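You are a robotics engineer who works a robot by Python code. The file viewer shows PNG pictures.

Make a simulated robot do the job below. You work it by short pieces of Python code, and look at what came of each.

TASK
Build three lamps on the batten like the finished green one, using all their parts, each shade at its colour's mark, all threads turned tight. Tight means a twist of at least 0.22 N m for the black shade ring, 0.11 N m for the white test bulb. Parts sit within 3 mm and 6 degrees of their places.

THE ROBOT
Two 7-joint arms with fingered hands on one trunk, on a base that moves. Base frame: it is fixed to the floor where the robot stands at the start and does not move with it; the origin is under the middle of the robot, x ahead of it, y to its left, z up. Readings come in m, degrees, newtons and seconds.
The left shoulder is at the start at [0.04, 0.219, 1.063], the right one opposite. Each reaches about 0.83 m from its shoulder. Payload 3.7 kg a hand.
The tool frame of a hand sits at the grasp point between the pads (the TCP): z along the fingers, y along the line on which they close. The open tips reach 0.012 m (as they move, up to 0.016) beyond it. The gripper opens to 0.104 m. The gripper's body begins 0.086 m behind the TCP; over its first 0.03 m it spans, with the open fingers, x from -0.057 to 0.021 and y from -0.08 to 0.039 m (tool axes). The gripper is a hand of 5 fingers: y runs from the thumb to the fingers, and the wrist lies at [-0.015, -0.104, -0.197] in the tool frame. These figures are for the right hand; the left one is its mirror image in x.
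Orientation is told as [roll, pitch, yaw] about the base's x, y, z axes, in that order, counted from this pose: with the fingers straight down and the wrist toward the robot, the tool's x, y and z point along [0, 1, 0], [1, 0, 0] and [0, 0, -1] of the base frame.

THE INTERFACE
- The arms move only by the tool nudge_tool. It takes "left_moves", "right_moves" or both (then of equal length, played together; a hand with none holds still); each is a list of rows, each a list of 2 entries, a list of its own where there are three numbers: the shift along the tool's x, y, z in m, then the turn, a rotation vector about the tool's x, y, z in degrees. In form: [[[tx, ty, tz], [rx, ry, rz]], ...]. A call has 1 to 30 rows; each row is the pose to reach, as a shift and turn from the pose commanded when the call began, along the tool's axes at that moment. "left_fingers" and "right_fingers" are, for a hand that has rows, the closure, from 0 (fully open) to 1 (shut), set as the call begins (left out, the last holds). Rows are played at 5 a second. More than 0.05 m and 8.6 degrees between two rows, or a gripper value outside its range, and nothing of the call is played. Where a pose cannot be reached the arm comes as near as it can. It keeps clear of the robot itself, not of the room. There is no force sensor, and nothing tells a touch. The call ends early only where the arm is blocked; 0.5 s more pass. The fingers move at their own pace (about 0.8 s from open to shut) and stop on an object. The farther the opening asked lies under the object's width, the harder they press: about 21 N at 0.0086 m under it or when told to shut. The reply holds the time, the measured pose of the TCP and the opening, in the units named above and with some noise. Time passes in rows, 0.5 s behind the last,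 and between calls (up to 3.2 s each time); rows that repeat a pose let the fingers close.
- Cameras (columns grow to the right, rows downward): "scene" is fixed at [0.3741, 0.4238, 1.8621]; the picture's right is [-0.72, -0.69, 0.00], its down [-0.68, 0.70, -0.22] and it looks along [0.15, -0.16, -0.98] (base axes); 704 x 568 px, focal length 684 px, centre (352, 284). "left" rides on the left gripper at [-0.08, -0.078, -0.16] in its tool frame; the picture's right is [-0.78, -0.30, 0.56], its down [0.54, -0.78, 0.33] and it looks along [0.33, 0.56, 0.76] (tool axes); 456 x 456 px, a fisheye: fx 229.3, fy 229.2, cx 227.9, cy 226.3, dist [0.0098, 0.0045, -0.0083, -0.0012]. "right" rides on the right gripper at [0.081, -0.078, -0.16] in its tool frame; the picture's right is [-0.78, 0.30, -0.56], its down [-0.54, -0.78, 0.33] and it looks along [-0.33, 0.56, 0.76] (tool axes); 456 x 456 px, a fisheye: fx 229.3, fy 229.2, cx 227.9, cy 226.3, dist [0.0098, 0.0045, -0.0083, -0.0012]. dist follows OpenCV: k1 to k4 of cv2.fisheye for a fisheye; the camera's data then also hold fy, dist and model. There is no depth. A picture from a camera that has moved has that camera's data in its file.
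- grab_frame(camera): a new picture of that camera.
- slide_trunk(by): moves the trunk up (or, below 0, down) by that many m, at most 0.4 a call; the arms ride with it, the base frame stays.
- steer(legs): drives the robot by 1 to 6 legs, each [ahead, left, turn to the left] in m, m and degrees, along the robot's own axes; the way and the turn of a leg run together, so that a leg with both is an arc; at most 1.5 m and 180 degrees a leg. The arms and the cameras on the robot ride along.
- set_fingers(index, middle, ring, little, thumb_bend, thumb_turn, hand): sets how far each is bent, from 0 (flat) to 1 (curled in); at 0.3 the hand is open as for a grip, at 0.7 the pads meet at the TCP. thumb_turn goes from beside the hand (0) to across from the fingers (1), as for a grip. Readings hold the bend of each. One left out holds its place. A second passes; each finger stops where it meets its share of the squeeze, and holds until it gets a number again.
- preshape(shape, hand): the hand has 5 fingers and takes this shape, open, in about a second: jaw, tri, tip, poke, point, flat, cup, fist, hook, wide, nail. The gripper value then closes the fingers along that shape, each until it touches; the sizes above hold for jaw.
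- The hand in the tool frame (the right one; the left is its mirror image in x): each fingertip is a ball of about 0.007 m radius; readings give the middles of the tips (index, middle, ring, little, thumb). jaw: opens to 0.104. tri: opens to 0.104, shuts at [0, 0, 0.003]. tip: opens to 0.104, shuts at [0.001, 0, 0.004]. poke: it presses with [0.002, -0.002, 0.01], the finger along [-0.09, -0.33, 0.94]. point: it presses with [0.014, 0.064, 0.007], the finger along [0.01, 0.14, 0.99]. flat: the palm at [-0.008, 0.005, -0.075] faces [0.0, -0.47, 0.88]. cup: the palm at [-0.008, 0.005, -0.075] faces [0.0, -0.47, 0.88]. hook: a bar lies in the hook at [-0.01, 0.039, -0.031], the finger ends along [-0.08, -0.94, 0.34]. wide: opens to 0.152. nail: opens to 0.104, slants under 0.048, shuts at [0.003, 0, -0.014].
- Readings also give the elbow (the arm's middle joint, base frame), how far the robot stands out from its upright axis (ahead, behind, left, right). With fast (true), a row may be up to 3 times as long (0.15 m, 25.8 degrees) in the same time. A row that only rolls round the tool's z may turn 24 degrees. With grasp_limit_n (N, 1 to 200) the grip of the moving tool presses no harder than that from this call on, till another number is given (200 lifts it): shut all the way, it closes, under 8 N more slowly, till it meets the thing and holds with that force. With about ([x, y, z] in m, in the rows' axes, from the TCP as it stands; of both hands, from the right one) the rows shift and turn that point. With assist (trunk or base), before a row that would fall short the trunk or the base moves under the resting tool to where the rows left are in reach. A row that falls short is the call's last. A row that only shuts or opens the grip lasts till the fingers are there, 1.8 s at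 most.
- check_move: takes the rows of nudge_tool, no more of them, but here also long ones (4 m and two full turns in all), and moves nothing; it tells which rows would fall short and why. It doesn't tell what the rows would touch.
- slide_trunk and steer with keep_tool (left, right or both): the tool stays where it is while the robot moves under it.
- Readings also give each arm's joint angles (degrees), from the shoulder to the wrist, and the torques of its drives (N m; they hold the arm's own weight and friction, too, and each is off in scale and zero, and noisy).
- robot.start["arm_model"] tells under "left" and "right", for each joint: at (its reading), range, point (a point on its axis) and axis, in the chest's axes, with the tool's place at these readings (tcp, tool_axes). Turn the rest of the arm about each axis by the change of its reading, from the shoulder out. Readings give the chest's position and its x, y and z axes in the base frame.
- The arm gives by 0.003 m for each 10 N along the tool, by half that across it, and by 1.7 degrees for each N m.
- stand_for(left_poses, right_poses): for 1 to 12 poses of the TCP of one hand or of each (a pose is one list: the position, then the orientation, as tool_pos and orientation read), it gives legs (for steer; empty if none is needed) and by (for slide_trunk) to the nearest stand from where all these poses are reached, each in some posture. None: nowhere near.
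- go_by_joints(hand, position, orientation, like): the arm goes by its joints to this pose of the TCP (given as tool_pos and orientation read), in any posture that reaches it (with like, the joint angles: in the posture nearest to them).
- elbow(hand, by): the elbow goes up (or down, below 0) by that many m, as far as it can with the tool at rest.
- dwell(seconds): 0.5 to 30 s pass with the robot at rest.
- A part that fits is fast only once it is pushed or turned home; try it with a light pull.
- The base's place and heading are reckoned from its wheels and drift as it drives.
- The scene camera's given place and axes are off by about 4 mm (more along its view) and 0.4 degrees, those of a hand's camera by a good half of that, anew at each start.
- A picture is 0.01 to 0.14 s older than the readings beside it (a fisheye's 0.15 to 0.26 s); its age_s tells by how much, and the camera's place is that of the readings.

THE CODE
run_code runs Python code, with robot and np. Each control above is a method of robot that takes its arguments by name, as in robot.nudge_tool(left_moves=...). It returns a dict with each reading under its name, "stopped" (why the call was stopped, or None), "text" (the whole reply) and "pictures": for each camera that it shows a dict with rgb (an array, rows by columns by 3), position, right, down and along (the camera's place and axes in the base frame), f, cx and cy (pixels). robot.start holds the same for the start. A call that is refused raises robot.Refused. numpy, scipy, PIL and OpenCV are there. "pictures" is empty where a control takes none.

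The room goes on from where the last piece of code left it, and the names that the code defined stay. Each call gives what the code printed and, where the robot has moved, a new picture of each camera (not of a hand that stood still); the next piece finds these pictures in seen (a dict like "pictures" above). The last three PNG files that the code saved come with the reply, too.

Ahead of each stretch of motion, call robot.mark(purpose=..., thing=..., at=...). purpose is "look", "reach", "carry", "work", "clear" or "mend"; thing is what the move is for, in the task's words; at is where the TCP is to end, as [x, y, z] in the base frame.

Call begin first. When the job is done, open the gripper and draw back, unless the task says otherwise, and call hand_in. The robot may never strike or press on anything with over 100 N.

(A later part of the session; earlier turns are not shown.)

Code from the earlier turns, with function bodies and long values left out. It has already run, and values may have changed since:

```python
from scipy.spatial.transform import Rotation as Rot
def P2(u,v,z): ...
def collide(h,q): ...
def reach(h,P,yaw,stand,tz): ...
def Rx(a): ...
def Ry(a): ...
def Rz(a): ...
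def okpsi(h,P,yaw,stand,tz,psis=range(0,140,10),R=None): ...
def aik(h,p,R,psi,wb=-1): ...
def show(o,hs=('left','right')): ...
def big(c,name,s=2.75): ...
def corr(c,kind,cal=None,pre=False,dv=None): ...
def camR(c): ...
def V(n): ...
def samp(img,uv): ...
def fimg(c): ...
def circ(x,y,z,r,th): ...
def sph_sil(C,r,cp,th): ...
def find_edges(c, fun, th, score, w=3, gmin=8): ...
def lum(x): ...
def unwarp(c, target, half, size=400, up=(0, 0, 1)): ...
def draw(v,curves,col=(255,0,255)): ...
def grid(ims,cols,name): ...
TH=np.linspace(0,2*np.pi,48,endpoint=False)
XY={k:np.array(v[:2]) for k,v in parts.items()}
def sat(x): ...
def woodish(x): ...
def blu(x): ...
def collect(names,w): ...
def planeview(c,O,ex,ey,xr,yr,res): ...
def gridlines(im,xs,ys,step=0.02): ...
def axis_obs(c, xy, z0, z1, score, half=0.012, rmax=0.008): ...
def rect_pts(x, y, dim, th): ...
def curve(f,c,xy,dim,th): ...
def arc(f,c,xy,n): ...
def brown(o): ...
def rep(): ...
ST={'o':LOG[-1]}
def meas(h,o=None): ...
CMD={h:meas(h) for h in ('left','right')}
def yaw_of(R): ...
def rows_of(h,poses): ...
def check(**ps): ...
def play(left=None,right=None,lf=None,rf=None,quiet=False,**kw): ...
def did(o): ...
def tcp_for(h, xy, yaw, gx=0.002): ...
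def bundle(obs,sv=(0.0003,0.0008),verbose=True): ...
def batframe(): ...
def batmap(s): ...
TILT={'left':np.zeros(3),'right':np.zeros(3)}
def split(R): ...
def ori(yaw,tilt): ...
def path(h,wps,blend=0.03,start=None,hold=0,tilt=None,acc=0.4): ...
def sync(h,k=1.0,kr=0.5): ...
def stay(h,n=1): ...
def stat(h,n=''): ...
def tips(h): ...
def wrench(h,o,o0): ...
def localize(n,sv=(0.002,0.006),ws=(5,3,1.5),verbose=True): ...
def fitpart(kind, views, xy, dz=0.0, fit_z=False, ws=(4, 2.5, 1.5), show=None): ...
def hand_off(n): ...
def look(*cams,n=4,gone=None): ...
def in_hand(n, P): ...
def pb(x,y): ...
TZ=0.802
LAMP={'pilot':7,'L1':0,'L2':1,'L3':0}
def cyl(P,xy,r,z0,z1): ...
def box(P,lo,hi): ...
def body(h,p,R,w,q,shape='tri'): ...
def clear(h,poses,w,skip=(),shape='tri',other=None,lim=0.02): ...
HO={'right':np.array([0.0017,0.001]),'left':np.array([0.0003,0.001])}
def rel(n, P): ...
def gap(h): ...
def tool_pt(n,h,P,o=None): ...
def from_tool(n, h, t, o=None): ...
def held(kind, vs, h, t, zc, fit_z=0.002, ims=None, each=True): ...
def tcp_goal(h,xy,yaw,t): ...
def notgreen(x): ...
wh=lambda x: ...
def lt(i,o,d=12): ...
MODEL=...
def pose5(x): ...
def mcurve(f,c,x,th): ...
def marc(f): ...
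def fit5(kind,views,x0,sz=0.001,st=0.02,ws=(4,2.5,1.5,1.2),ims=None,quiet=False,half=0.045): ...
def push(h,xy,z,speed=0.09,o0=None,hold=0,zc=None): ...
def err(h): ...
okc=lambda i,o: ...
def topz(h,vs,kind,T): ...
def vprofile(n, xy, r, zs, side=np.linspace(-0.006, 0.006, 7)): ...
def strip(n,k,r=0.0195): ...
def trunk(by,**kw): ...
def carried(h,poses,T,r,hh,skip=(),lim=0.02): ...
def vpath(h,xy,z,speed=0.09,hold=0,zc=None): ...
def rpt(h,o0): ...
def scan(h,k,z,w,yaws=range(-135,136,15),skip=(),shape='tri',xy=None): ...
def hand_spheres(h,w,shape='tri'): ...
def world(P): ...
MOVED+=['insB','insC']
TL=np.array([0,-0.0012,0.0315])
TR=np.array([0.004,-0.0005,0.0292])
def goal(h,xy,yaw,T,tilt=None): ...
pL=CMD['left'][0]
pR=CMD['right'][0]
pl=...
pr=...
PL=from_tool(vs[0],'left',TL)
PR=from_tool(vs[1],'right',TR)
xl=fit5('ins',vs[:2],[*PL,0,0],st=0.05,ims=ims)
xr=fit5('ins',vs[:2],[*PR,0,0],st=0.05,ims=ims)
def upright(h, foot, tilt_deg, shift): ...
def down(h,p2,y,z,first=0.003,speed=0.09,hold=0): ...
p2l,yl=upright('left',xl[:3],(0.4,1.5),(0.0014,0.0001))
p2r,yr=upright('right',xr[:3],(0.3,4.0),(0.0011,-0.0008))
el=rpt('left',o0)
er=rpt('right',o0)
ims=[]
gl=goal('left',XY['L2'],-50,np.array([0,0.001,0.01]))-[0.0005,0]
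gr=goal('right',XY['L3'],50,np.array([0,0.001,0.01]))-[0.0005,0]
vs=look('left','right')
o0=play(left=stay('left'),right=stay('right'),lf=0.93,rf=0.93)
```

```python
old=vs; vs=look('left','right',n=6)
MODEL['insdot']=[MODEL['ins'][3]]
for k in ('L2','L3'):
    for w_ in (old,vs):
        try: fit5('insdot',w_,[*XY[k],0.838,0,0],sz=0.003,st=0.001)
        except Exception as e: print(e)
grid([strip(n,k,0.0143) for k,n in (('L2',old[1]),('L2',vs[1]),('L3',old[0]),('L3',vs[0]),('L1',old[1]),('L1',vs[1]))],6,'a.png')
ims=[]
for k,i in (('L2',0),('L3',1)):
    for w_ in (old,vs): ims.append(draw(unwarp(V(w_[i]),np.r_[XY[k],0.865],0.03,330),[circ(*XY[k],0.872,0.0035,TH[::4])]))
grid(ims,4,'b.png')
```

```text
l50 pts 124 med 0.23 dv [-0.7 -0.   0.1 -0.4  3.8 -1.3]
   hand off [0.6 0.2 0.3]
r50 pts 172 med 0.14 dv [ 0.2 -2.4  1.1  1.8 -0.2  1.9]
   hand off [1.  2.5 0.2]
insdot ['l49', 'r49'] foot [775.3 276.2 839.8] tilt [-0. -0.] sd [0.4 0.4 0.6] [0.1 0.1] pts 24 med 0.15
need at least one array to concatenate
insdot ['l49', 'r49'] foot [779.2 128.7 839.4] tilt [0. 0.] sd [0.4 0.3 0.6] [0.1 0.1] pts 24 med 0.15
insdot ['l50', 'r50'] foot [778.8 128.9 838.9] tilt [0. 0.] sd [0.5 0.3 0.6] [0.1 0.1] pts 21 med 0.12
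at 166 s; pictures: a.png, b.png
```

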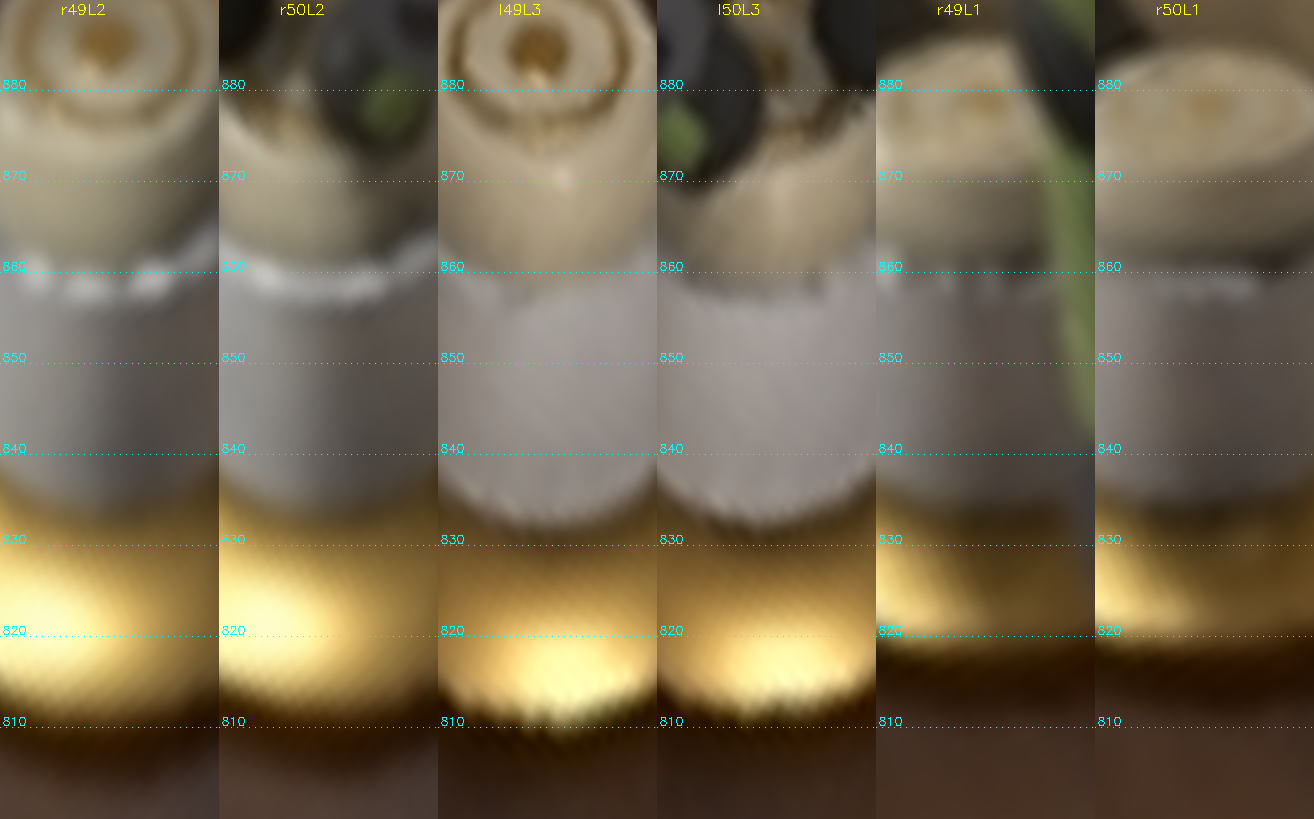

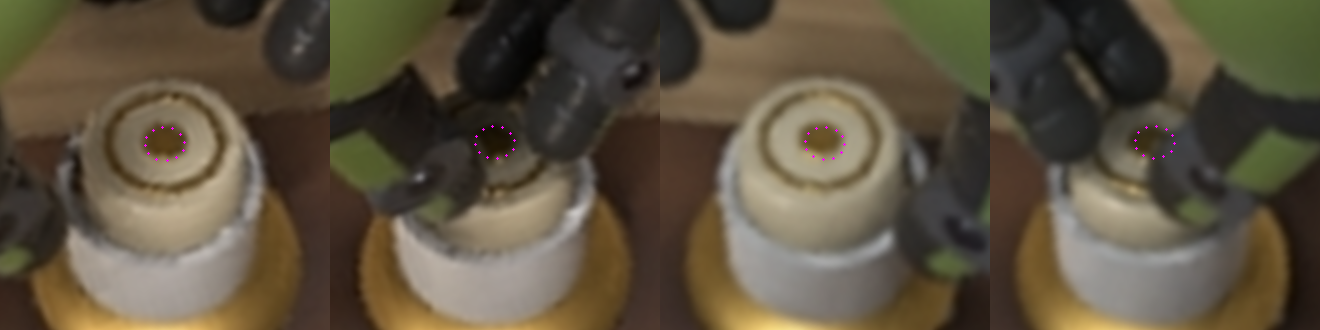

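```python
o=play(left=vpath('left',gl,0.849,0.14,hold=1),right=vpath('right',gr,0.854,0.14,hold=1),quiet=True); rpt('left',o0); rpt('right',o0)
gl=goal('left',XY['L2'],-50,np.array([0,-0.001,0])); gr=goal('right',XY['L3'],50,np.array([0,-0.001,0]))
o=play(left=path('left',[(*gl,0.887,-50,0.4)]),right=path('right',[(*gr,0.887,50,0.4)]),quiet=True)
o=play(left=stay('left'),right=stay('right'),lf=0.58,rf=0.58,quiet=True)
o=play(left=path('left',[(*gl,0.8705,-50,0.16)]),right=path('right',[(*gr,0.8705,50,0.16)]),quiet=True)
vs=look('left','right')
for k in ('L2','L3'): fit5('insdot',vs,[*XY[k],0.838,0,0],sz=0.003,st=0.001)
o0=play(left=stay('left'),right=stay('right'),lf=1,rf=1,grasp_limit_n=18); print(gap('left'),gap('right'))
o=play(left=vpath('left',gl,o0['left_tool_pos'][2]+0.004,0.08,hold=2),right=vpath('right',gr,o0['right_tool_pos'][2]+0.004,0.08,hold=2),quiet=True); rpt('left',o0); rpt('right',o0)
vs=look('left','right')
for k in ('L2','L3'): fit5('insdot',vs,[*XY[k],0.838,0,0],sz=0.003,st=0.001)
```

```text
left t 166.8 at [0.7752, 0.2747, 0.8812] err [ 1.2 -1.1 32.2] lean [-3.7  0.3] F [-3.6  3.  31.2] gap [ 0.0203 -0.002 ]
  right t 166.8 at [0.7764, 0.1298, 0.8802] err [ 1.1  4.3 26.2] lean [-2.7 -0.7] F [-5.7 -3.6 33. ] gap [ 0.021  -0.0027]
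l51 pts 126 med 0.22 dv [-1.2  0.5  0.1 -0.5  3.4 -1.5]
   hand off [1.  0.8 0.5]
r51 pts 171 med 0.14 dv [-0.3 -1.9  2.3 -0.5 -2.8  0.5]
   hand off [ 1.4  2.4 -1.2]
insdot ['l51', 'r51'] foot [775.8 276.4 838.4] tilt [ 0. -0.] sd [0.4 0.3 0.5] [0.1 0.1] pts 24 med 0.15
insdot ['l51', 'r51'] foot [779.2 128.7 838.3] tilt [0. 0.] sd [0.5 0.3 0.6] [0.1 0.1] pts 23 med 0.24
t 173.0 rows 1 left [0.7759, 0.2745, 0.8708] yaw -50.2 lean [-1.5  0.1] err [-0.   0.4  0.3] open 0.023 q [61, 12, -72, 74, 55, -54, 7] tq [12.71, 1.55, 4.41, 2.97, 0.03, 0.14, -0.03] chest z 1.2104
t 173.0 rows 1 right [0.7776, 0.1282, 0.8694] yaw 50.1 lean [-1.5  0. ] err [ 0.4  1.  -1.1] open 0.0244 q [57, 47, -65, 83, 83, -50, -24] tq [14.42, 3.11, 6.06, 1.68, 0.16, 0.58, 0.01] chest z 1.2104
(np.float64(0.0379), np.float64(-4.99999999999997e-05)) (np.float64(0.0375), np.float64(-0.0013500000000000005))
  left t 174.0 at [0.7762, 0.2751, 0.8709] err [ 0.3  1.  -3.9] lean [-1.1 -0.1] F [-2.6  3.1 -5.4] gap [ 0.0373 -0.0004]
  right t 174.0 at [0.7791, 0.1271, 0.8715] err [ 1.9 -0.1 -1.9] lean [-1.4  0.1] F [ 4.3  0.1 -5.4] gap [ 0.0374 -0.0014]
l52 pts 127 med 0.25 dv [-0.7  0.4 -0.4  0.1  3.9 -2.5]
   hand off [0.3 0.7 0.5]
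r52 pts 167 med 0.15 dv [-0.1 -0.7  2.1  0.9 -2.1  0.9]
   hand off [ 1.3  1.2 -1.4]
insdot ['l52', 'r52'] foot [775.2 276.2 838.6] tilt [-0. -0.] sd [0.4 0.3 0.5] [0.1 0.1] pts 24 med 0.2
insdot ['l52', 'r52'] foot [779.3 128.6 838.1] tilt [ 0. -0.] sd [0.4 0.3 0.5] [0.1 0.1] pts 24 med 0.15
at 174 s; pictures: scene, right, left
```

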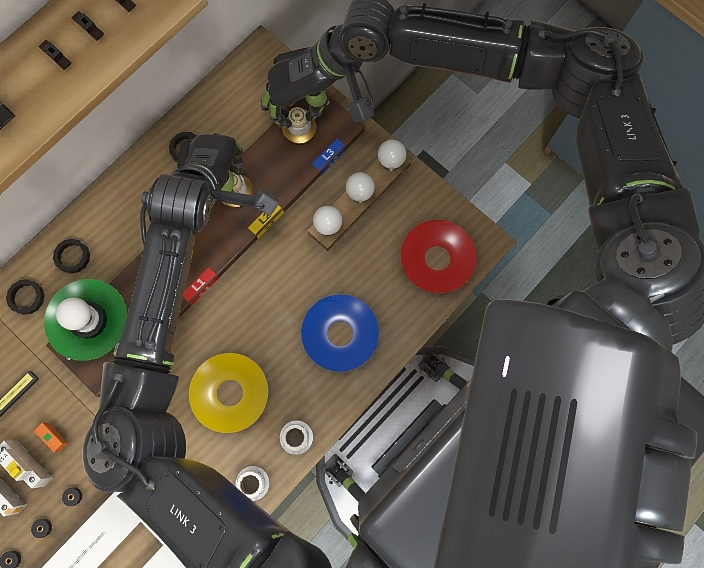

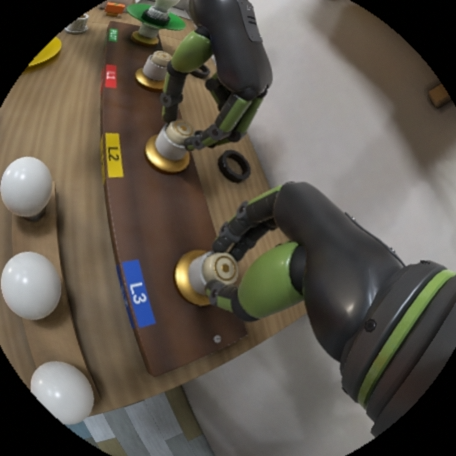

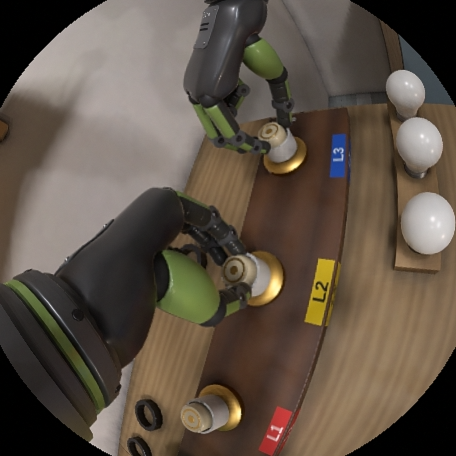

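```python
pL=CMD['left'][0]; pR=CMD['right'][0]
gl=goal('left',XY['shellA'],-45,np.zeros(3)); gr=XY['shellC']-[0.002,0.003]
pl=path('left',[(pL[0],pL[1],0.905,-50,0.6,0.025),(0.68,0.40,0.915,-48,1,0.06),(*gl,0.895,-45,1,0.03),(*gl,0.855,-45,0.25)],hold=1)
pr=path('right',[(pR[0],pR[1],0.925,50,0.6,0.025),(0.62,0.20,0.93,75,1,0.06),(0.48,0.38,0.905,112,1,0.06),(*gr,0.885,120,1,0.025),(*gr,0.855,120,0.25)],hold=1)
clear('left',pl,0.06,other=pr); clear('right',pr,0.06,other=pl)
l2_=path('left',[(*gl,0.8195,-45,0.15)],start=pl[-1]); r2_=path('right',[(*gr,0.8195,120,0.15)],start=pr[-1])
clear('left',pl[-1:]+l2_,0.06,other=r2_); clear('right',pr[-1:]+r2_,0.06,other=l2_)
def both(pl,pr):
    n=max(len(pl),len(pr)); return dict(left=pl+[pl[-1]]*(n-len(pl)),right=pr+[pr[-1]]*(n-len(pr)))
d=both(pl,pr); print(check(**both(d['left']+l2_,d['right']+r2_))[:400])
```

```text
left 15 rows; near: {'shellA': (12, 13, 19), 'L2': (16, 0, 19)} ik 0.0 q [41, 77, -67, 113, 80, -33, -14]
right 18 rows; near: {'shellC': (13, 16, 3), 'L3': (17, 0, 3)} ik 0.0 q [53, 6, -88, 106, 70, -63, -26]
left 7 rows; near: {'shellA': (5, 3, 19)} ik 0.0 q [39, 74, -70, 109, 78, -29, -15]
right 7 rows; near: {'shellB': (19, 6, 5), 'shellC': (5, 3, 3)} ik 0.0 q [50, 6, -90, 102, 68, -60, -30]
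every row is in reach
left fingertips at the last pose, as now bent (base frame): [[0.63, 0.599, 0.816], [0.643, 0.612, 0.816], [0.637, 0.64, 0.885], [0.645, 0.649, 0.891], [0.61, 0.631, 0.817]]
right fingertips at the last pose, as now bent (base frame): [[0.417, 0.489, 0.815], [0.431, 0.501, 0.814], [0.458, 0.487, 0.884], [0.469, 0.492, 0.889], [0.443, 0.463, 0.816]]
at 174 s; pictures: scene
```

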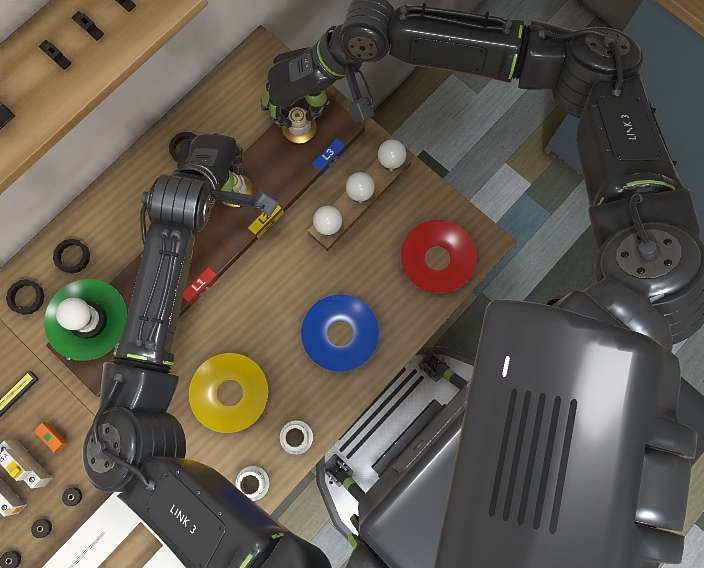

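```python
robot.mark(purpose='clear',thing='cream insert',at=[0.776,0.275,0.905])
o=play(left=stay('left'),right=stay('right'),lf=0.43,rf=0.43,quiet=True)
robot.mark(purpose='reach',thing='white sleeve',at=[0.624,0.618,0.82])
o=play(left=pl,right=pr); print(tips('left'),tips('right'))
vs=look('left','right','scene'); ims=[]
xl=fit5('shell',vs[:1],[*XY['shellA'],TZ,0,0],sz=0.0002,st=0.002,ims=ims); gl=rel(vs[0],xl[:3]+[0,0,0.015]); print(gl)
xr=fit5('shell',vs[1:2],[*XY['shellC'],TZ,0,0],sz=0.0002,st=0.002,ims=ims); gr=rel(vs[1],xr[:3]+[0,0,0.015]); print(gr)
fit5('shell',vs[:1],[*XY['shellB'],TZ,0,0],sz=0.0002,st=0.002,ims=ims);fit5('shell',['r42'],[*XY['shellC'],TZ,0,0],sz=0.0002,st=0.002,ims=ims)
grid(ims,2,'a.png')
```

```text
t 180.1 rows 18 left [0.624, 0.6185, 0.8556] yaw -45.0 lean [-1.2 -0.1] err [-0.5  0.9  0.6] open 0.0579 q [41, 76, -66, 113, 79, -35, -13] tq [7.22, 11.7, 4.98, 2.16, 0.11, 0.63, 0.02] chest z 1.2112
t 180.1 rows 18 right [0.4327, 0.4791, 0.8538] yaw 119.8 lean [-1.2 -0.1] err [ 0.5 -0.  -1.2] open 0.0592 q [53, 7, -87, 106, 70, -63, -27] tq [10.25, -3.69, 5.36, 3.63, 0.31, 0.87, -0.06] chest z 1.2112
[[-0.0076, 0.0373, 0.0039], [0.0091, 0.0368, 0.0033], [-0.0002, -0.036, 0.0032]] [[0.0092, 0.0358, 0.004], [-0.009, 0.0369, 0.0032], [0.0004, -0.0387, 0.0028]]
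l53 pts 241 med 0.13 dv [-1.4  3.2 -0.6  2.1 -0.5  1.1]
   hand off [0.1 3.5 0.1]
r53 pts 113 med 0.1 dv [ 3.2 -1.7  2.5  4.3  1.5 -1.3]
   hand off [0.3 4.3 0.5]
shell ['l53'] foot [624.5 618.9 802. ] tilt [-0. -0.] sd [0.2 0.1 0.2] [0.1 0.1] pts 67 med 0.25
[0.6241 0.6158 0.8167]
shell ['r53'] foot [434.5 481.6 802. ] tilt [-0.  0.] sd [0.2 0.2 0.2] [0.1 0.1] pts 56 med 0.33
[0.4347 0.4765 0.8161]
shell ['l53'] foot [432.9 573.7 802. ] tilt [-0. -0.] sd [0.2 0.3 0.2] [0.1 0.1] pts 23 med 0.14
shell ['r42'] foot [435.1 483.9 802. ] tilt [-0. -0.] sd [0.4 0.8 0.2] [0.1 0.1] pts 47 med 0.21
at 180 s; pictures: scene, right, left, a.png
```

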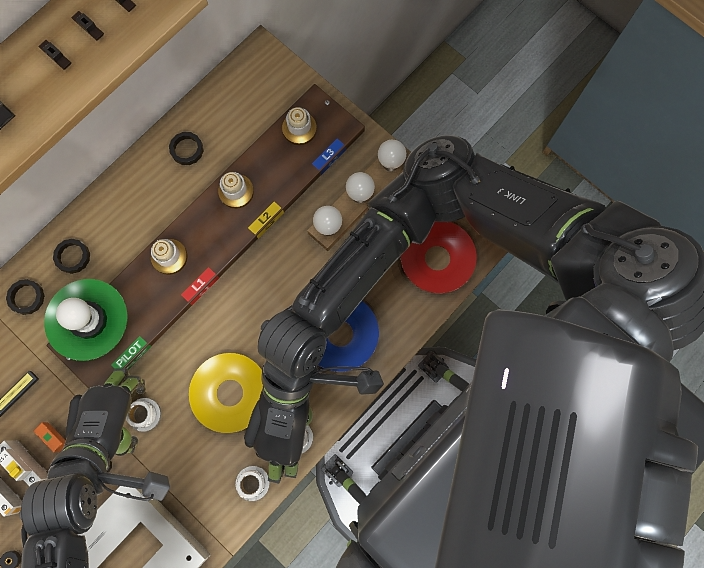

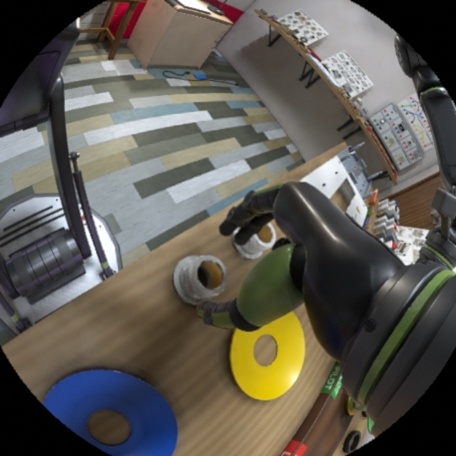

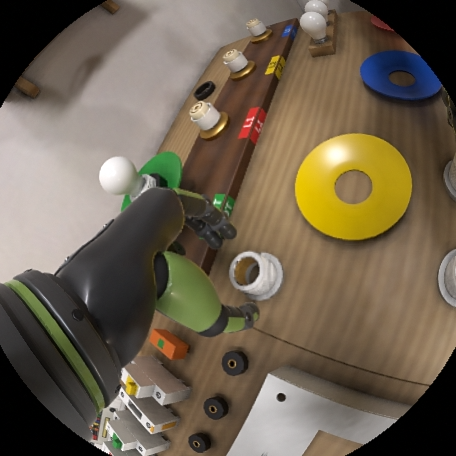

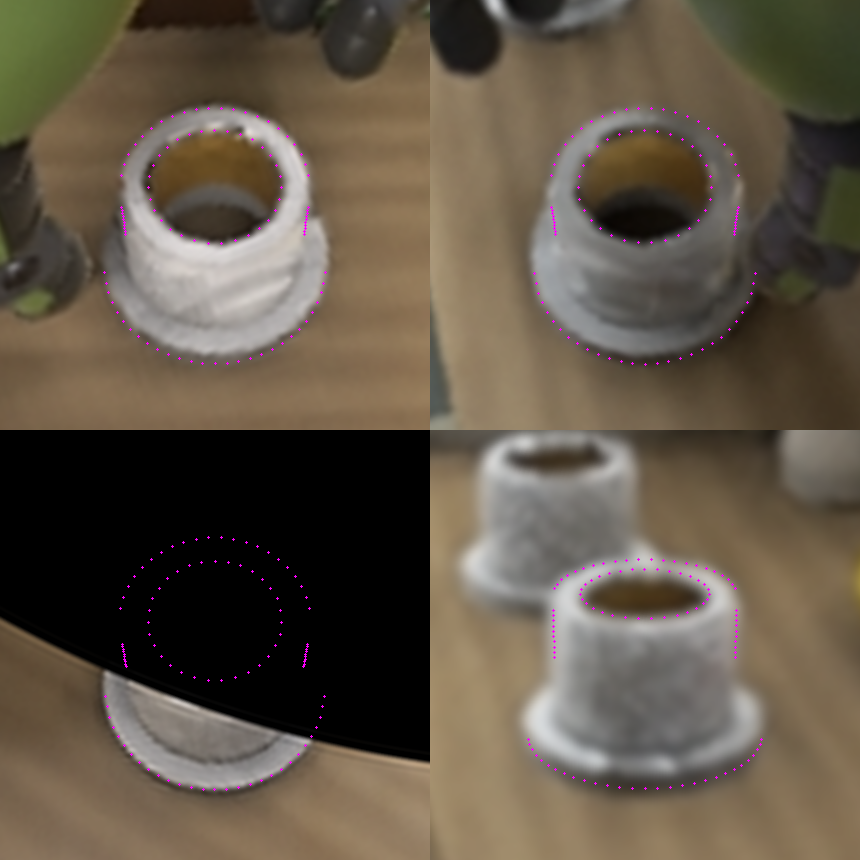

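```python
MODEL['shell']=[('c',0.033,0.0193,'far',wh,lt),('c',0.033,0.0135,'all',lambda x:-wh(x),lambda i,o:notgreen(i)&notgreen(o)&(sat(o)<0.3)),('side',0.018,0.030,0.0196,wh,lambda i,o:lt(i,o,30)),('c',0.003,0.0252,'near',wh,lt)]
gl2=gl[:2]-err('left')[:2]*0.7; gr2=gr[:2]-err('right')[:2]*0.7+[0,0.0005]
o0=ST['o']
o=play(left=path('left',[(*gl2,0.849,-45,0.2,0.004),(*gl2,0.8205,-45,0.2)]),right=path('right',[(*gr2,0.849,120,0.2,0.004),(*gr2,0.8210,120,0.2)]),quiet=True); rpt('left',o0); rpt('right',o0)
if max(abs(err('left')[2]),abs(err('right')[2]))<0.0028:
    o=play(left=stay('left'),right=stay('right'),lf=1,rf=1,grasp_limit_n=21); print(tips('left'),tips('right'))
    vs=look('left','right'); ims=[]
    xl=fit5('shell',vs[:1],xl,sz=0.0003,st=0.01,ims=ims); TL=tool_pt(vs[0],'left',xl[:3])
    xr=fit5('shell',vs[1:],xr,sz=0.0003,st=0.01,ims=ims); TR=tool_pt(vs[1],'right',xr[:3]); print(TL,TR)
    grid(ims,2,'a.png')
```

```text
left t 181.4 at [0.6233, 0.6148, 0.8201] err [-1.2 -0.3 -0.4] lean [-1.2 -0.1] F [ 2.3 -1.8 -0.2] gap [0.073  0.0005]
  right t 181.4 at [0.435, 0.4772, 0.8198] err [ 0.6  0.2 -1.2] lean [-1.1 -0.1] F [ 0.3 -1.6 -0. ] gap [ 0.075  -0.0012]
t 183.5 rows 1 left [0.6234, 0.6152, 0.8205] yaw -45.0 lean [-1.2 -0.1] err [-1.1  0.1  0. ] open 0.0325 q [38, 73, -67, 109, 76, -31, -14] tq [6.74, 12.08, 4.74, 2.16, 0.12, 0.68, 0.04] chest z 1.2112
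t 183.5 rows 1 right [0.4349, 0.4774, 0.8202] yaw 119.9 lean [-1.2 -0.1] err [ 0.5  0.4 -0.8] open 0.0301 q [50, 7, -89, 102, 69, -60, -31] tq [10.4, -3.72, 4.93, 3.65, 0.33, 0.75, -0.04] chest z 1.2112
[[-0.0082, 0.0203, 0.0027], [0.0083, 0.0219, 0.004], [0.0, -0.0247, 0.0031]] [[0.0083, 0.0208, 0.004], [-0.0093, 0.0218, 0.0046], [0.0, -0.0244, 0.0032]]
l54 pts 221 med 0.14 dv [ 0.1 -1.  -0.3  1.2 -0.1  0. ]
   hand off [-0.1 -0.9  0.5]
r54 pts 31 med 0.11 dv [ 2.6  0.1  1.6  5.4  0.7 -2.1]
   hand off [1.4 2.7 0.2]
shell ['l54'] foot [623.6 620.1 802. ] tilt [0.3 0.1] sd [0.4 0.2 0.3] [0.5 0.5] pts 59 med 0.18
shell ['r54'] foot [436.  479.  801.9] tilt [ 0.1 -0.1] sd [0.2 0.4 0.3] [0.5 0.4] pts 59 med 0.33
[ 0.0045 -0.0045  0.019 ] [ 0.0006 -0.0022  0.0188]
at 184 s; pictures: scene, right, left, a.png
```

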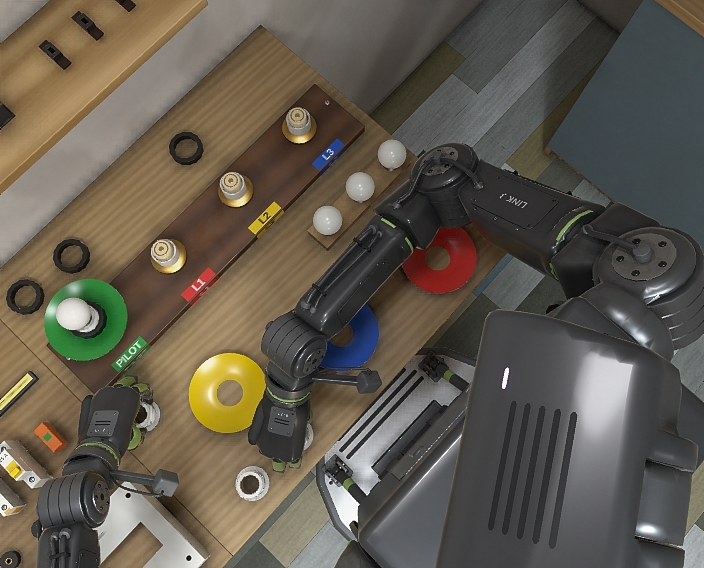

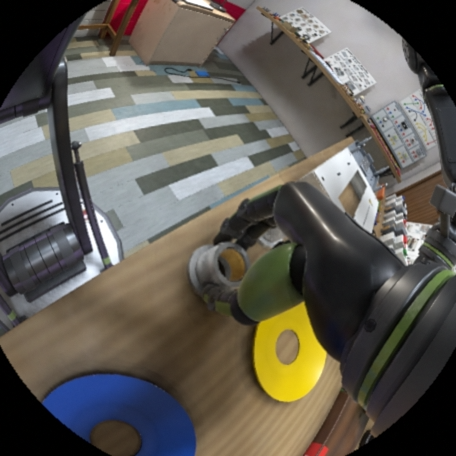

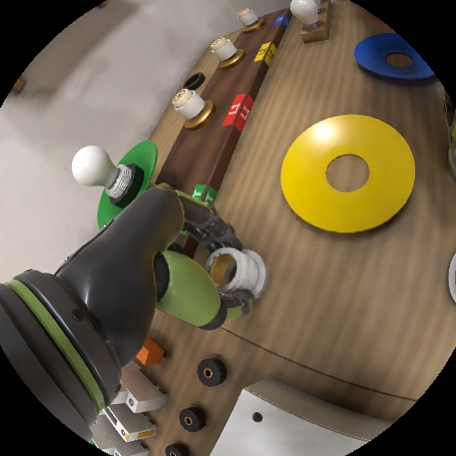

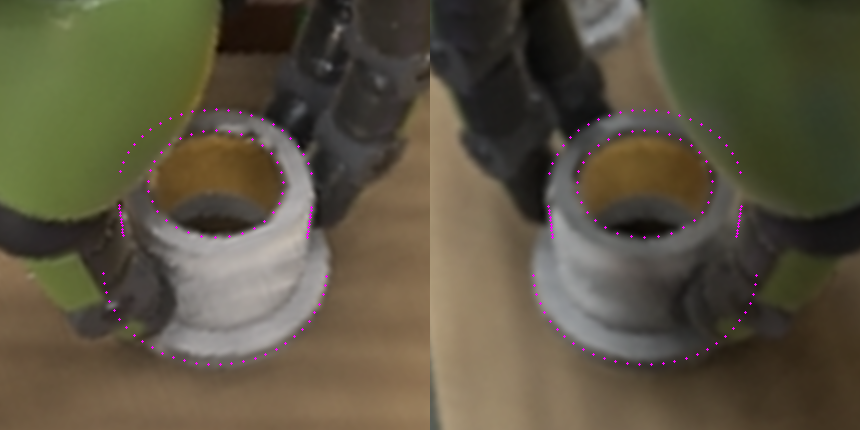

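```python
MOVED+=['shellA','shellC']
TL=np.array([0.0035,-0.003,0.0188]); TR=np.array([0.0005,-0.002,0.0186])
pL=CMD['left'][0]; pR=CMD['right'][0]
gl=goal('left',XY['L2'],-50,TL); gr=goal('right',XY['L3'],50,TR)
pl=path('left',[(pL[0],pL[1],0.895,-45,0.6,0.035),(0.665,0.43,0.915,-48,0.8,0.07),(*gl,0.912,-50,0.8,0.012),(*gl,0.896,-50,0.12)])
pr=path('right',[(pR[0],pR[1],0.90,120,0.6,0.035),(0.52,0.30,0.93,100,1,0.06),(0.66,0.15,0.935,68,1,0.05),(*gr,0.915,50,1,0.012),(*gr,0.896,50,0.12)])
clear('left',pl,0.03,other=pr); carried('left',pl,TL,0.0255,0.033); clear('right',pr,0.03,other=pl); carried('right',pr,TR,0.0255,0.033)
txt=check(**both(pl,pr)); print(txt[:100])
```

```text
left 17 rows; near: {'L2': (13, 16, 19)} ik 0.0 q [62, 12, -70, 75, 55, -57, 8]
  load near: {'L2': (4, 16)}
right 19 rows; near: {'L3': (15, 18, 19)} ik 0.0 q [59, 47, -64, 83, 83, -54, -23]
  load near: {'L3': (4, 18)}
every row is in reach
left fingertips at the last pose, as now bent (base frame): [[0.78, 0.25, 0.89
at 184 s; pictures: scene
```

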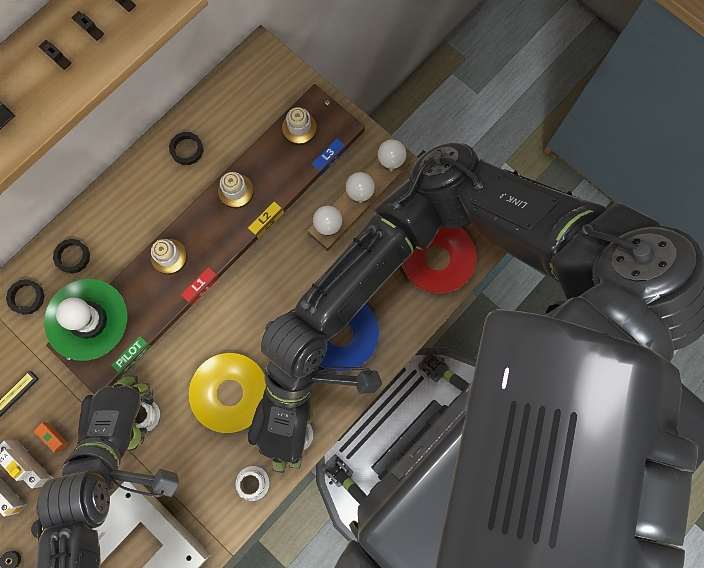

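```python
robot.mark(purpose='carry',thing='white sleeve',at=[0.774,0.272,0.88])
o=play(left=pl,right=pr,quiet=True); o=did(robot.dwell(seconds=0.5)); stat('left'); stat('right'); print(gap('left'),gap('right'))
vs=look('left','right','scene'); ims=[]
PL=from_tool(vs[0],'left',TL); PR=from_tool(vs[1],'right',TR); print(PL,PR)
xl=fit5('shell',vs[:2],[*PL,0,0],st=0.03,ims=ims); print('L2',XY['L2'])
xr=fit5('shell',vs[:2],[*PR,0,0],st=0.03,ims=ims); print('L3',XY['L3'])
grid(ims,2,'a.png')
```

```text
t 189.0 rows  left [0.7721, 0.2701, 0.8979] yaw -50.3 lean [-1.4 -0.1] err [-2.2 -0.5  1.9] open 0.0304 q [63, 12, -70, 76, 56, -57, 9] tq [13.82, -0.61, 5.04, 3.02, -0.02, 0.76, 0.0] chest z 1.211
t 189.0 rows  right [0.7774, 0.1272, 0.897] yaw 50.0 lean [-1.5 -0.2] err [-0.6 -0.1  1. ] open 0.0281 q [58, 48, -64, 85, 82, -54, -22] tq [14.5, 3.1, 6.2, 1.85, 0.24, 0.86, -0.02] chest z 1.211
(np.float64(0.0449), np.float64(-0.0022499999999999985)) (np.float64(0.0458), np.float64(-0.0016000000000000007))
l55 pts 119 med 0.22 dv [-0.3  0.9 -0.8 -0.1  2.2 -1.2]
   hand off [-0.4  1.1  0.4]
r55 pts 186 med 0.13 dv [ 0.1 -1.8  1.  -0.9 -0.4  1.9]
   hand off [ 0.8  1.9 -0.1]
[0.7724 0.2752 0.8792] [0.7768 0.1281 0.8781]
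shell ['l55', 'r55'] foot [772.7 275.8 878.1] tilt [-0.2  1.5] sd [0.3 0.3 0.2] [0.6 0.6] pts 111 med 0.23
L2 [0.7753 0.276 ]
shell ['l55', 'r55'] foot [776.9 129.6 876. ] tilt [-0.3 -0. ] sd [0.3 0.3 0.2] [0.6 0.6] pts 141 med 0.25
L3 [0.7786 0.1279]
at 189 s; pictures: scene, right, left, a.png
```

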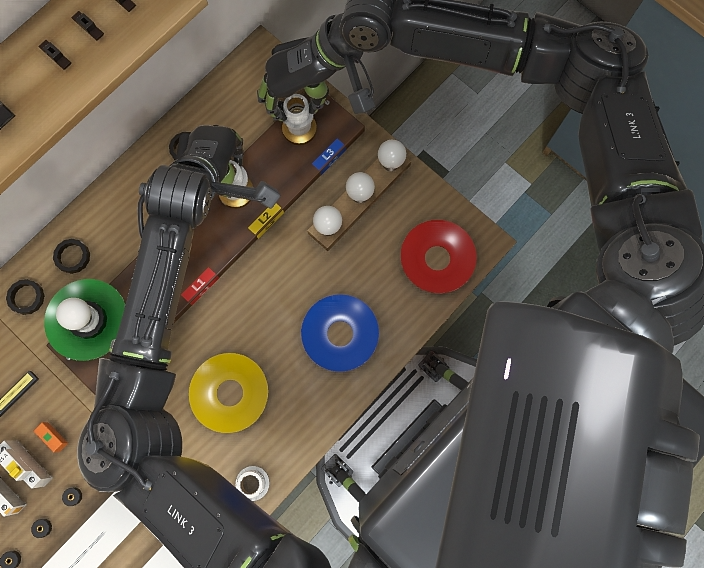

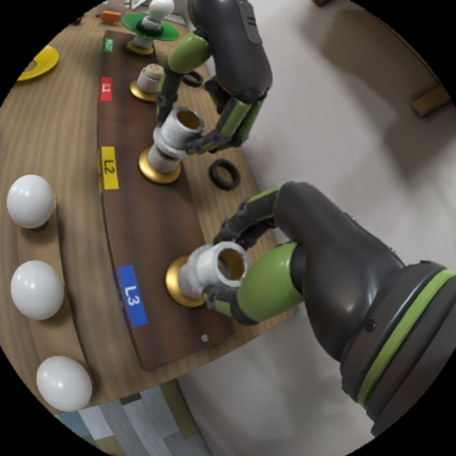

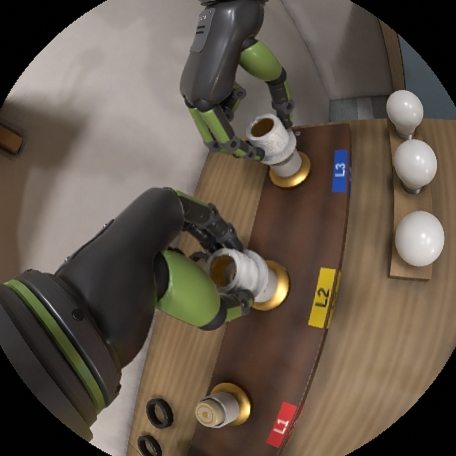

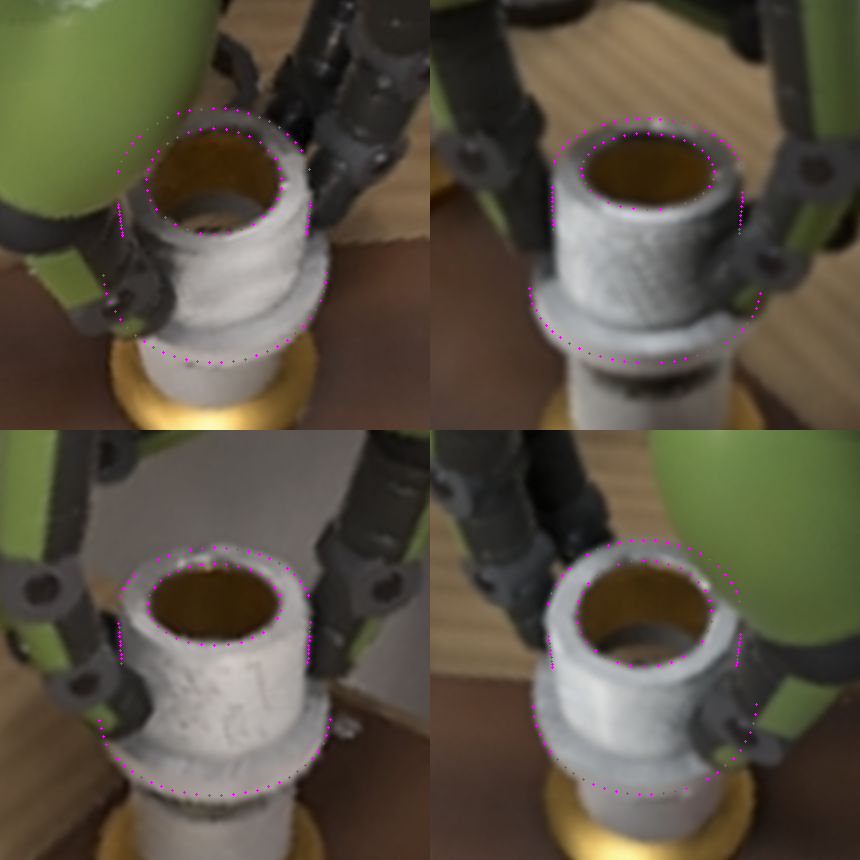

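```python
XY['L2']=np.array([0.7753,0.2762]); XY['L3']=np.array([0.7789,0.1283])
o0=ST['o']; gl=CMD['left'][0][:2]+[0.0021,0.0]; gr=CMD['right'][0][:2]+[0.0019,-0.0014]
o=play(left=vpath('left',gl,0.8795,0.08,hold=2,zc=0.8948),right=vpath('right',gr,0.8795,0.08,hold=2,zc=0.895),quiet=True); el=rpt('left',o0); er=rpt('right',o0)
def pair(kind,TL,TR,st=0.02,sz=0.003,name='a.png',n=4,half=0.045):
    vs=look('left','right',n=n); ims=[]
    PL=from_tool(vs[0],'left',TL); PR=from_tool(vs[1],'right',TR); print('  rigid',(PL*1000).round(1),(PR*1000).round(1))
    xl=fit5(kind,vs,[*PL,0,0],st=st,sz=sz,ims=ims,half=half); xr=fit5(kind,vs,[*PR,0,0],st=st,sz=sz,ims=ims,half=half); grid(ims,2,name); return vs,xl,xr
vs,xl,xr=pair('shell',TL,TR)
```

```text
left t 191.1 at [0.7754, 0.2713, 0.8812] err [-1.   0.7  1.7] lean [-1.4  0. ] F [-1.   0.9  1.9] gap [ 0.045  -0.0022]
  right t 191.1 at [0.7801, 0.1267, 0.8825] err [0.2 0.8 3. ] lean [-1.5 -0.2] F [-1.5  0.3  2.9] gap [ 0.0453 -0.0014]
l56 pts 124 med 0.22 dv [-0.8  0.2 -1.  -1.7  3.3 -2.3]
   hand off [-0.   0.7  1.1]
r56 pts 168 med 0.12 dv [ 0.6 -2.   2.4  0.2 -1.6 -0.2]
   hand off [ 2.1  2.2 -0.8]
  rigid [775.7 276.3 863. ] [780.7 128.2 862.9]
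shell ['l56', 'r56'] foot [775.2 276.1 862.8] tilt [-0.2  0.7] sd [0.3 0.3 0.3] [0.6 0.5] pts 107 med 0.23
shell ['l56', 'r56'] foot [779.1 128.4 861.8] tilt [0.6 1.1] sd [0.3 0.3 0.2] [0.5 0.5] pts 134 med 0.26
at 191 s; pictures: scene, right, left, a.png
```

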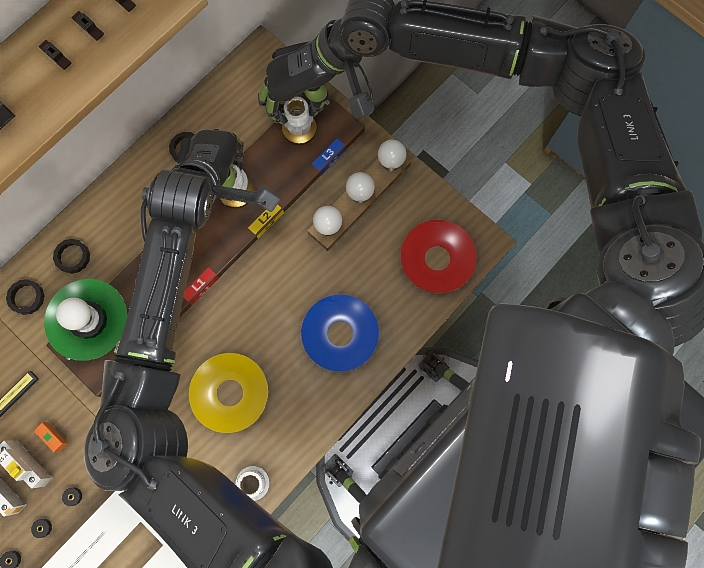

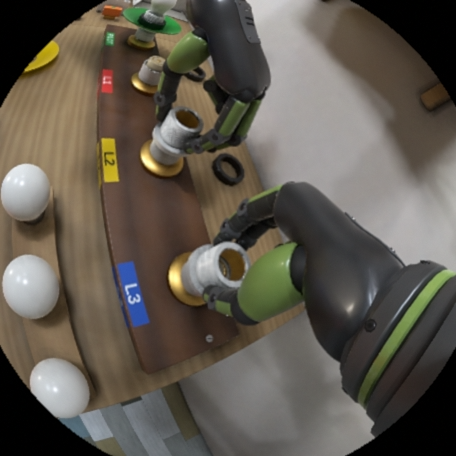

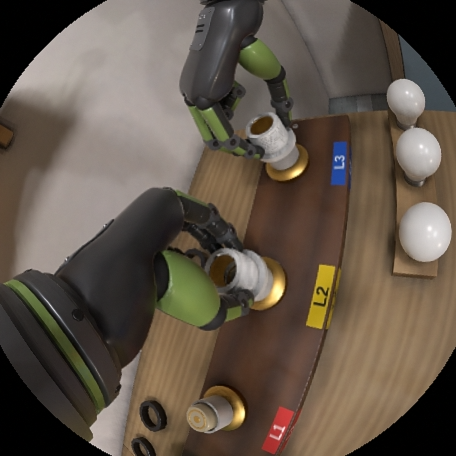

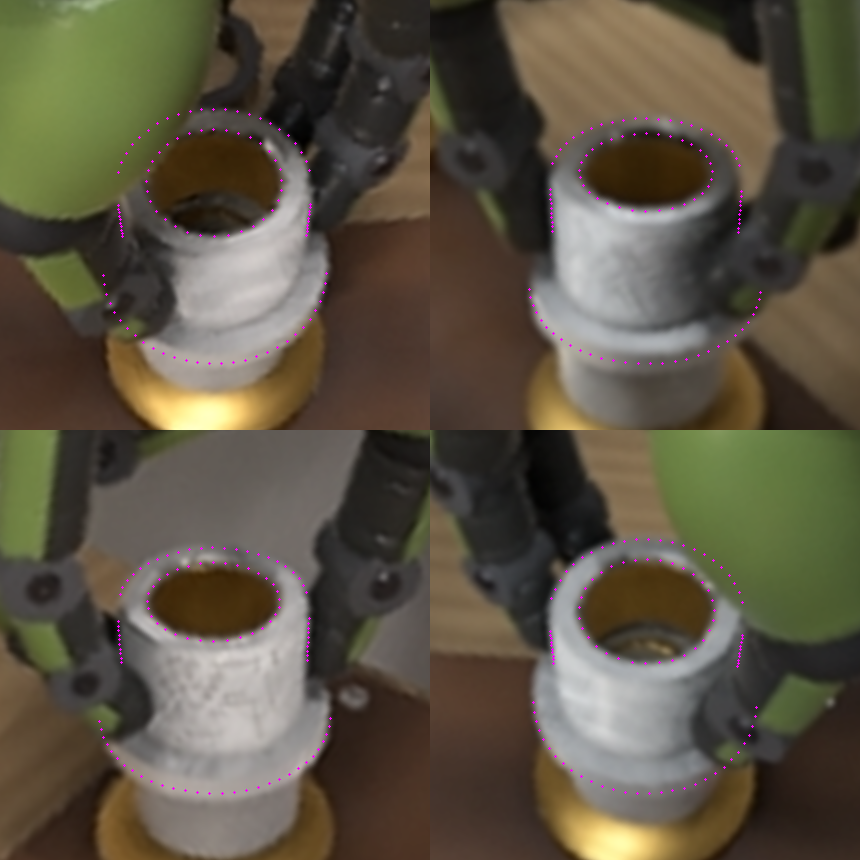

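```python
robot.mark(purpose='work',thing='white sleeve',at=[0.775,0.271,0.879])
o=play(left=vpath('left',gl,0.852,0.14,hold=1),right=vpath('right',gr+[0,-0.001],0.856,0.14,hold=1),quiet=True); rpt('left',o0); rpt('right',o0); print(tips('left'),tips('right'))
vs,xl,xr=pair('shell',TL,TR)
```

```text
left t 192.5 at [0.7744, 0.2699, 0.8755] err [-2.  -0.7 23.5] lean [-2.5  0.3] F [-3.5  2.2 25.2] gap [ 0.0446 -0.0033]
  right t 192.5 at [0.7804, 0.1275, 0.8774] err [ 0.5  2.6 21.4] lean [-2.5 -0.7] F [-5.8 -2.6 29.1] gap [ 0.0435 -0.0025]
[[-0.0077, 0.0183, 0.0035], [0.0099, 0.0198, 0.0028], [0.0, -0.0256, 0.0018]] [[0.0087, 0.0193, 0.0025], [-0.0091, 0.0191, 0.0023], [0.0001, -0.0243, 0.0027]]
l57 pts 125 med 0.2 dv [ 0.  -0.7  0.4  0.   3.9 -3.7]
   hand off [ 0.3 -0.7 -0. ]
r57 pts 165 med 0.13 dv [ 1.1 -2.5  0.1  0.4 -0.3 -0.6]
   hand off [1.1 2.1 1.4]
  rigid [775.3 272.9 856.1] [780.5 128.9 860.2]
shell ['l57', 'r57'] foot [773.2 272.1 859.4] tilt [-0.1 -0.6] sd [0.4 0.4 0.6] [0.9 0.9] pts 34 med 0.14
shell ['l57', 'r57'] foot [778.7 128.9 861. ] tilt [0.3 0.8] sd [0.3 0.2 0.2] [0.5 0.5] pts 133 med 0.23
at 193 s; pictures: scene, right, left, a.png
```

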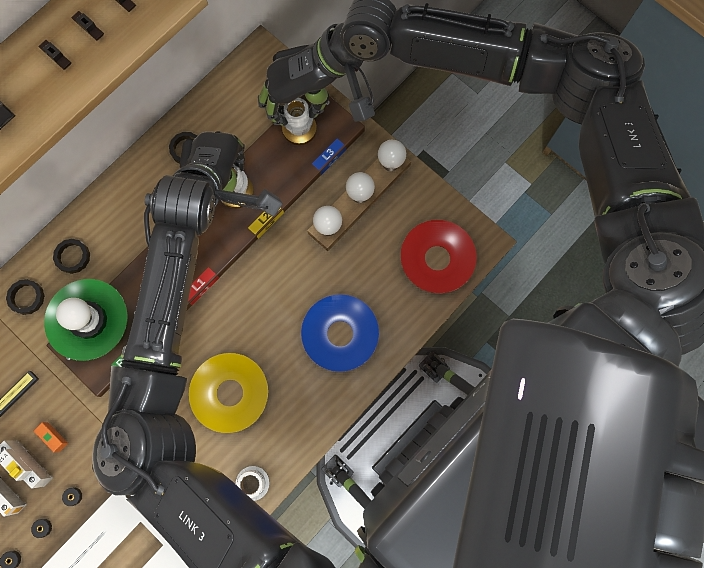

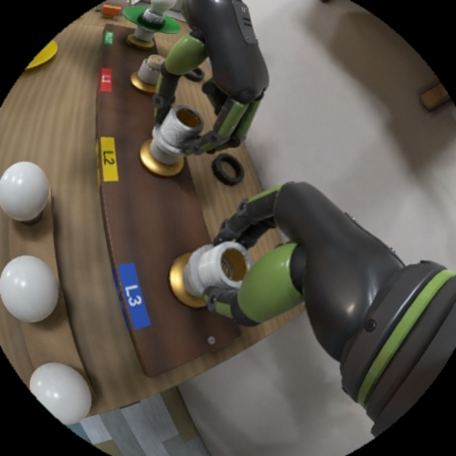

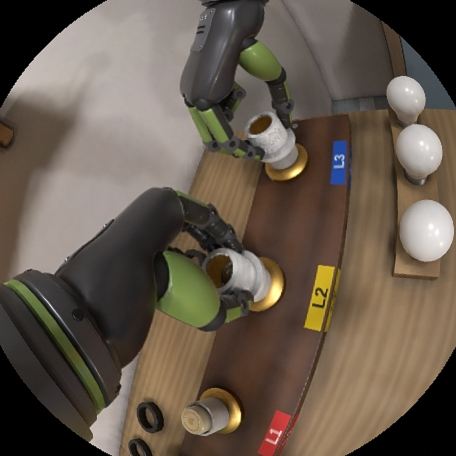

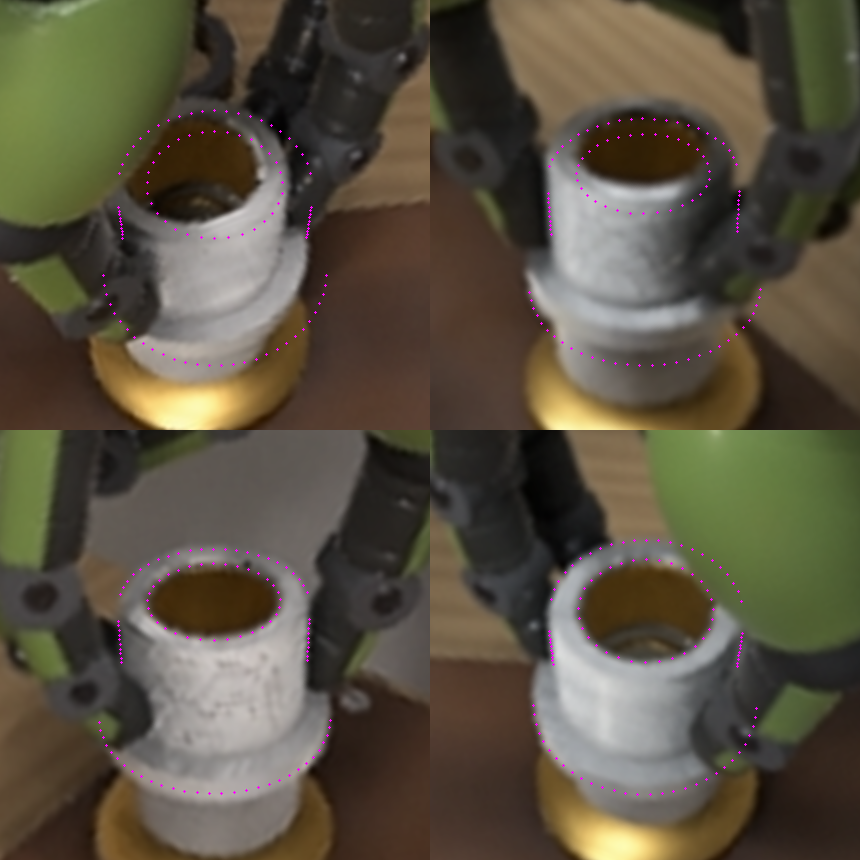

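```python
import inspect
vs=look('left','right','scene')
print(vs)
for h in ('left','right'):
    print(h, CMD[h] if not hasattr(CMD[h],'shape') else CMD[h])
    stat(h)
```

```text
l58 pts 125 med 0.2 dv [ 0.  -0.7  0.3  0.   3.8 -3.6]
   hand off [ 0.2 -0.7 -0. ]
r58 pts 166 med 0.13 dv [ 1.  -2.5  0.1  0.4 -0.2 -0.6]
   hand off [1.1 2.1 1.4]
['l58', 'r58', 's58']
left (array([0.7764, 0.2706, 0.852 ]), array([[ 0.766 ,  0.6426,  0.0146],
       [ 0.6428, -0.7658, -0.0174],
       [ 0.    ,  0.0227, -0.9997]]))
t 192.5 rows  left [0.7744, 0.2699, 0.8755] yaw -50.3 lean [-2.5  0.3] err [-2.  -0.7 23.5] open 0.0312 q [61, 11, -71, 71, 55, -53, 6] tq [0.27, 1.99, -2.72, -2.54, 0.08, -2.36, -0.3] chest z 1.2119
right (array([0.7799, 0.1249, 0.856 ]), array([[-0.766 ,  0.6426,  0.0146],
       [ 0.6428,  0.7658,  0.0174],
       [ 0.    ,  0.0227, -0.9997]]))
t 192.5 rows  right [0.7804, 0.1275, 0.8774] yaw 49.7 lean [-2.5 -0.7] err [ 0.5  2.6 21.4] open 0.0309 q [57, 46, -65, 80, 84, -50, -26] tq [0.16, 1.3, -3.92, -2.24, -1.04, -1.51, -0.33] chest z 1.2119
at 193 s; pictures: none, as the robot has not moved
```

```python
ims=[]
xl=fit5('shell',vs[:2],[*XY['L2'],0.861,0,0],st=0.02,sz=0.003,ims=ims)
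xr=fit5('shell',vs[:2],[*XY['L3'],0.861,0,0],st=0.02,sz=0.003,ims=ims)
grid(ims,2,'a.png')
print(MODEL['shell'])
rpt('left',o0); rpt('right',o0)
from PIL import Image
Image.fromarray(V('s58')['rgb']).resize((1408,1136),Image.LANCZOS).save('b.png')
```

```text
shell ['l58', 'r58'] foot [775.2 276.9 861.8] tilt [0.  0.2] sd [0.3 0.3 0.2] [0.5 0.5] pts 94 med 0.17
shell ['l58', 'r58'] foot [778.7 128.9 861. ] tilt [0.3 0.8] sd [0.3 0.2 0.2] [0.5 0.5] pts 132 med 0.26
[('c', 0.033, 0.0193, 'far', <function <lambda> at 0x7f67f89f0400>, <function lt at 0x7f67f89f05e0>), ('c', 0.033, 0.0135, 'all', <function <lambda> at 0x7f67f8e68540>, <function <lambda> at 0x7f67f8e6ba60>), ('side', 0.018, 0.03, 0.0196, <function <lambda> at 0x7f67f89f0400>, <function <lambda> at 0x7f67f8e6b9c0>), ('c', 0.003, 0.0252, 'near', <function <lambda> at 0x7f67f89f0400>, <function lt at 0x7f67f89f05e0>)]
  left t 192.5 at [0.7744, 0.2699, 0.8755] err [-2.  -0.7 23.5] lean [-2.5  0.3] F [-3.5  2.2 25.2] gap [ 0.0446 -0.0033]
  right t 192.5 at [0.7804, 0.1275, 0.8774] err [ 0.5  2.6 21.4] lean [-2.5 -0.7] F [-5.8 -2.6 29.1] gap [ 0.0435 -0.0025]
at 193 s; pictures: a.png, b.png
```

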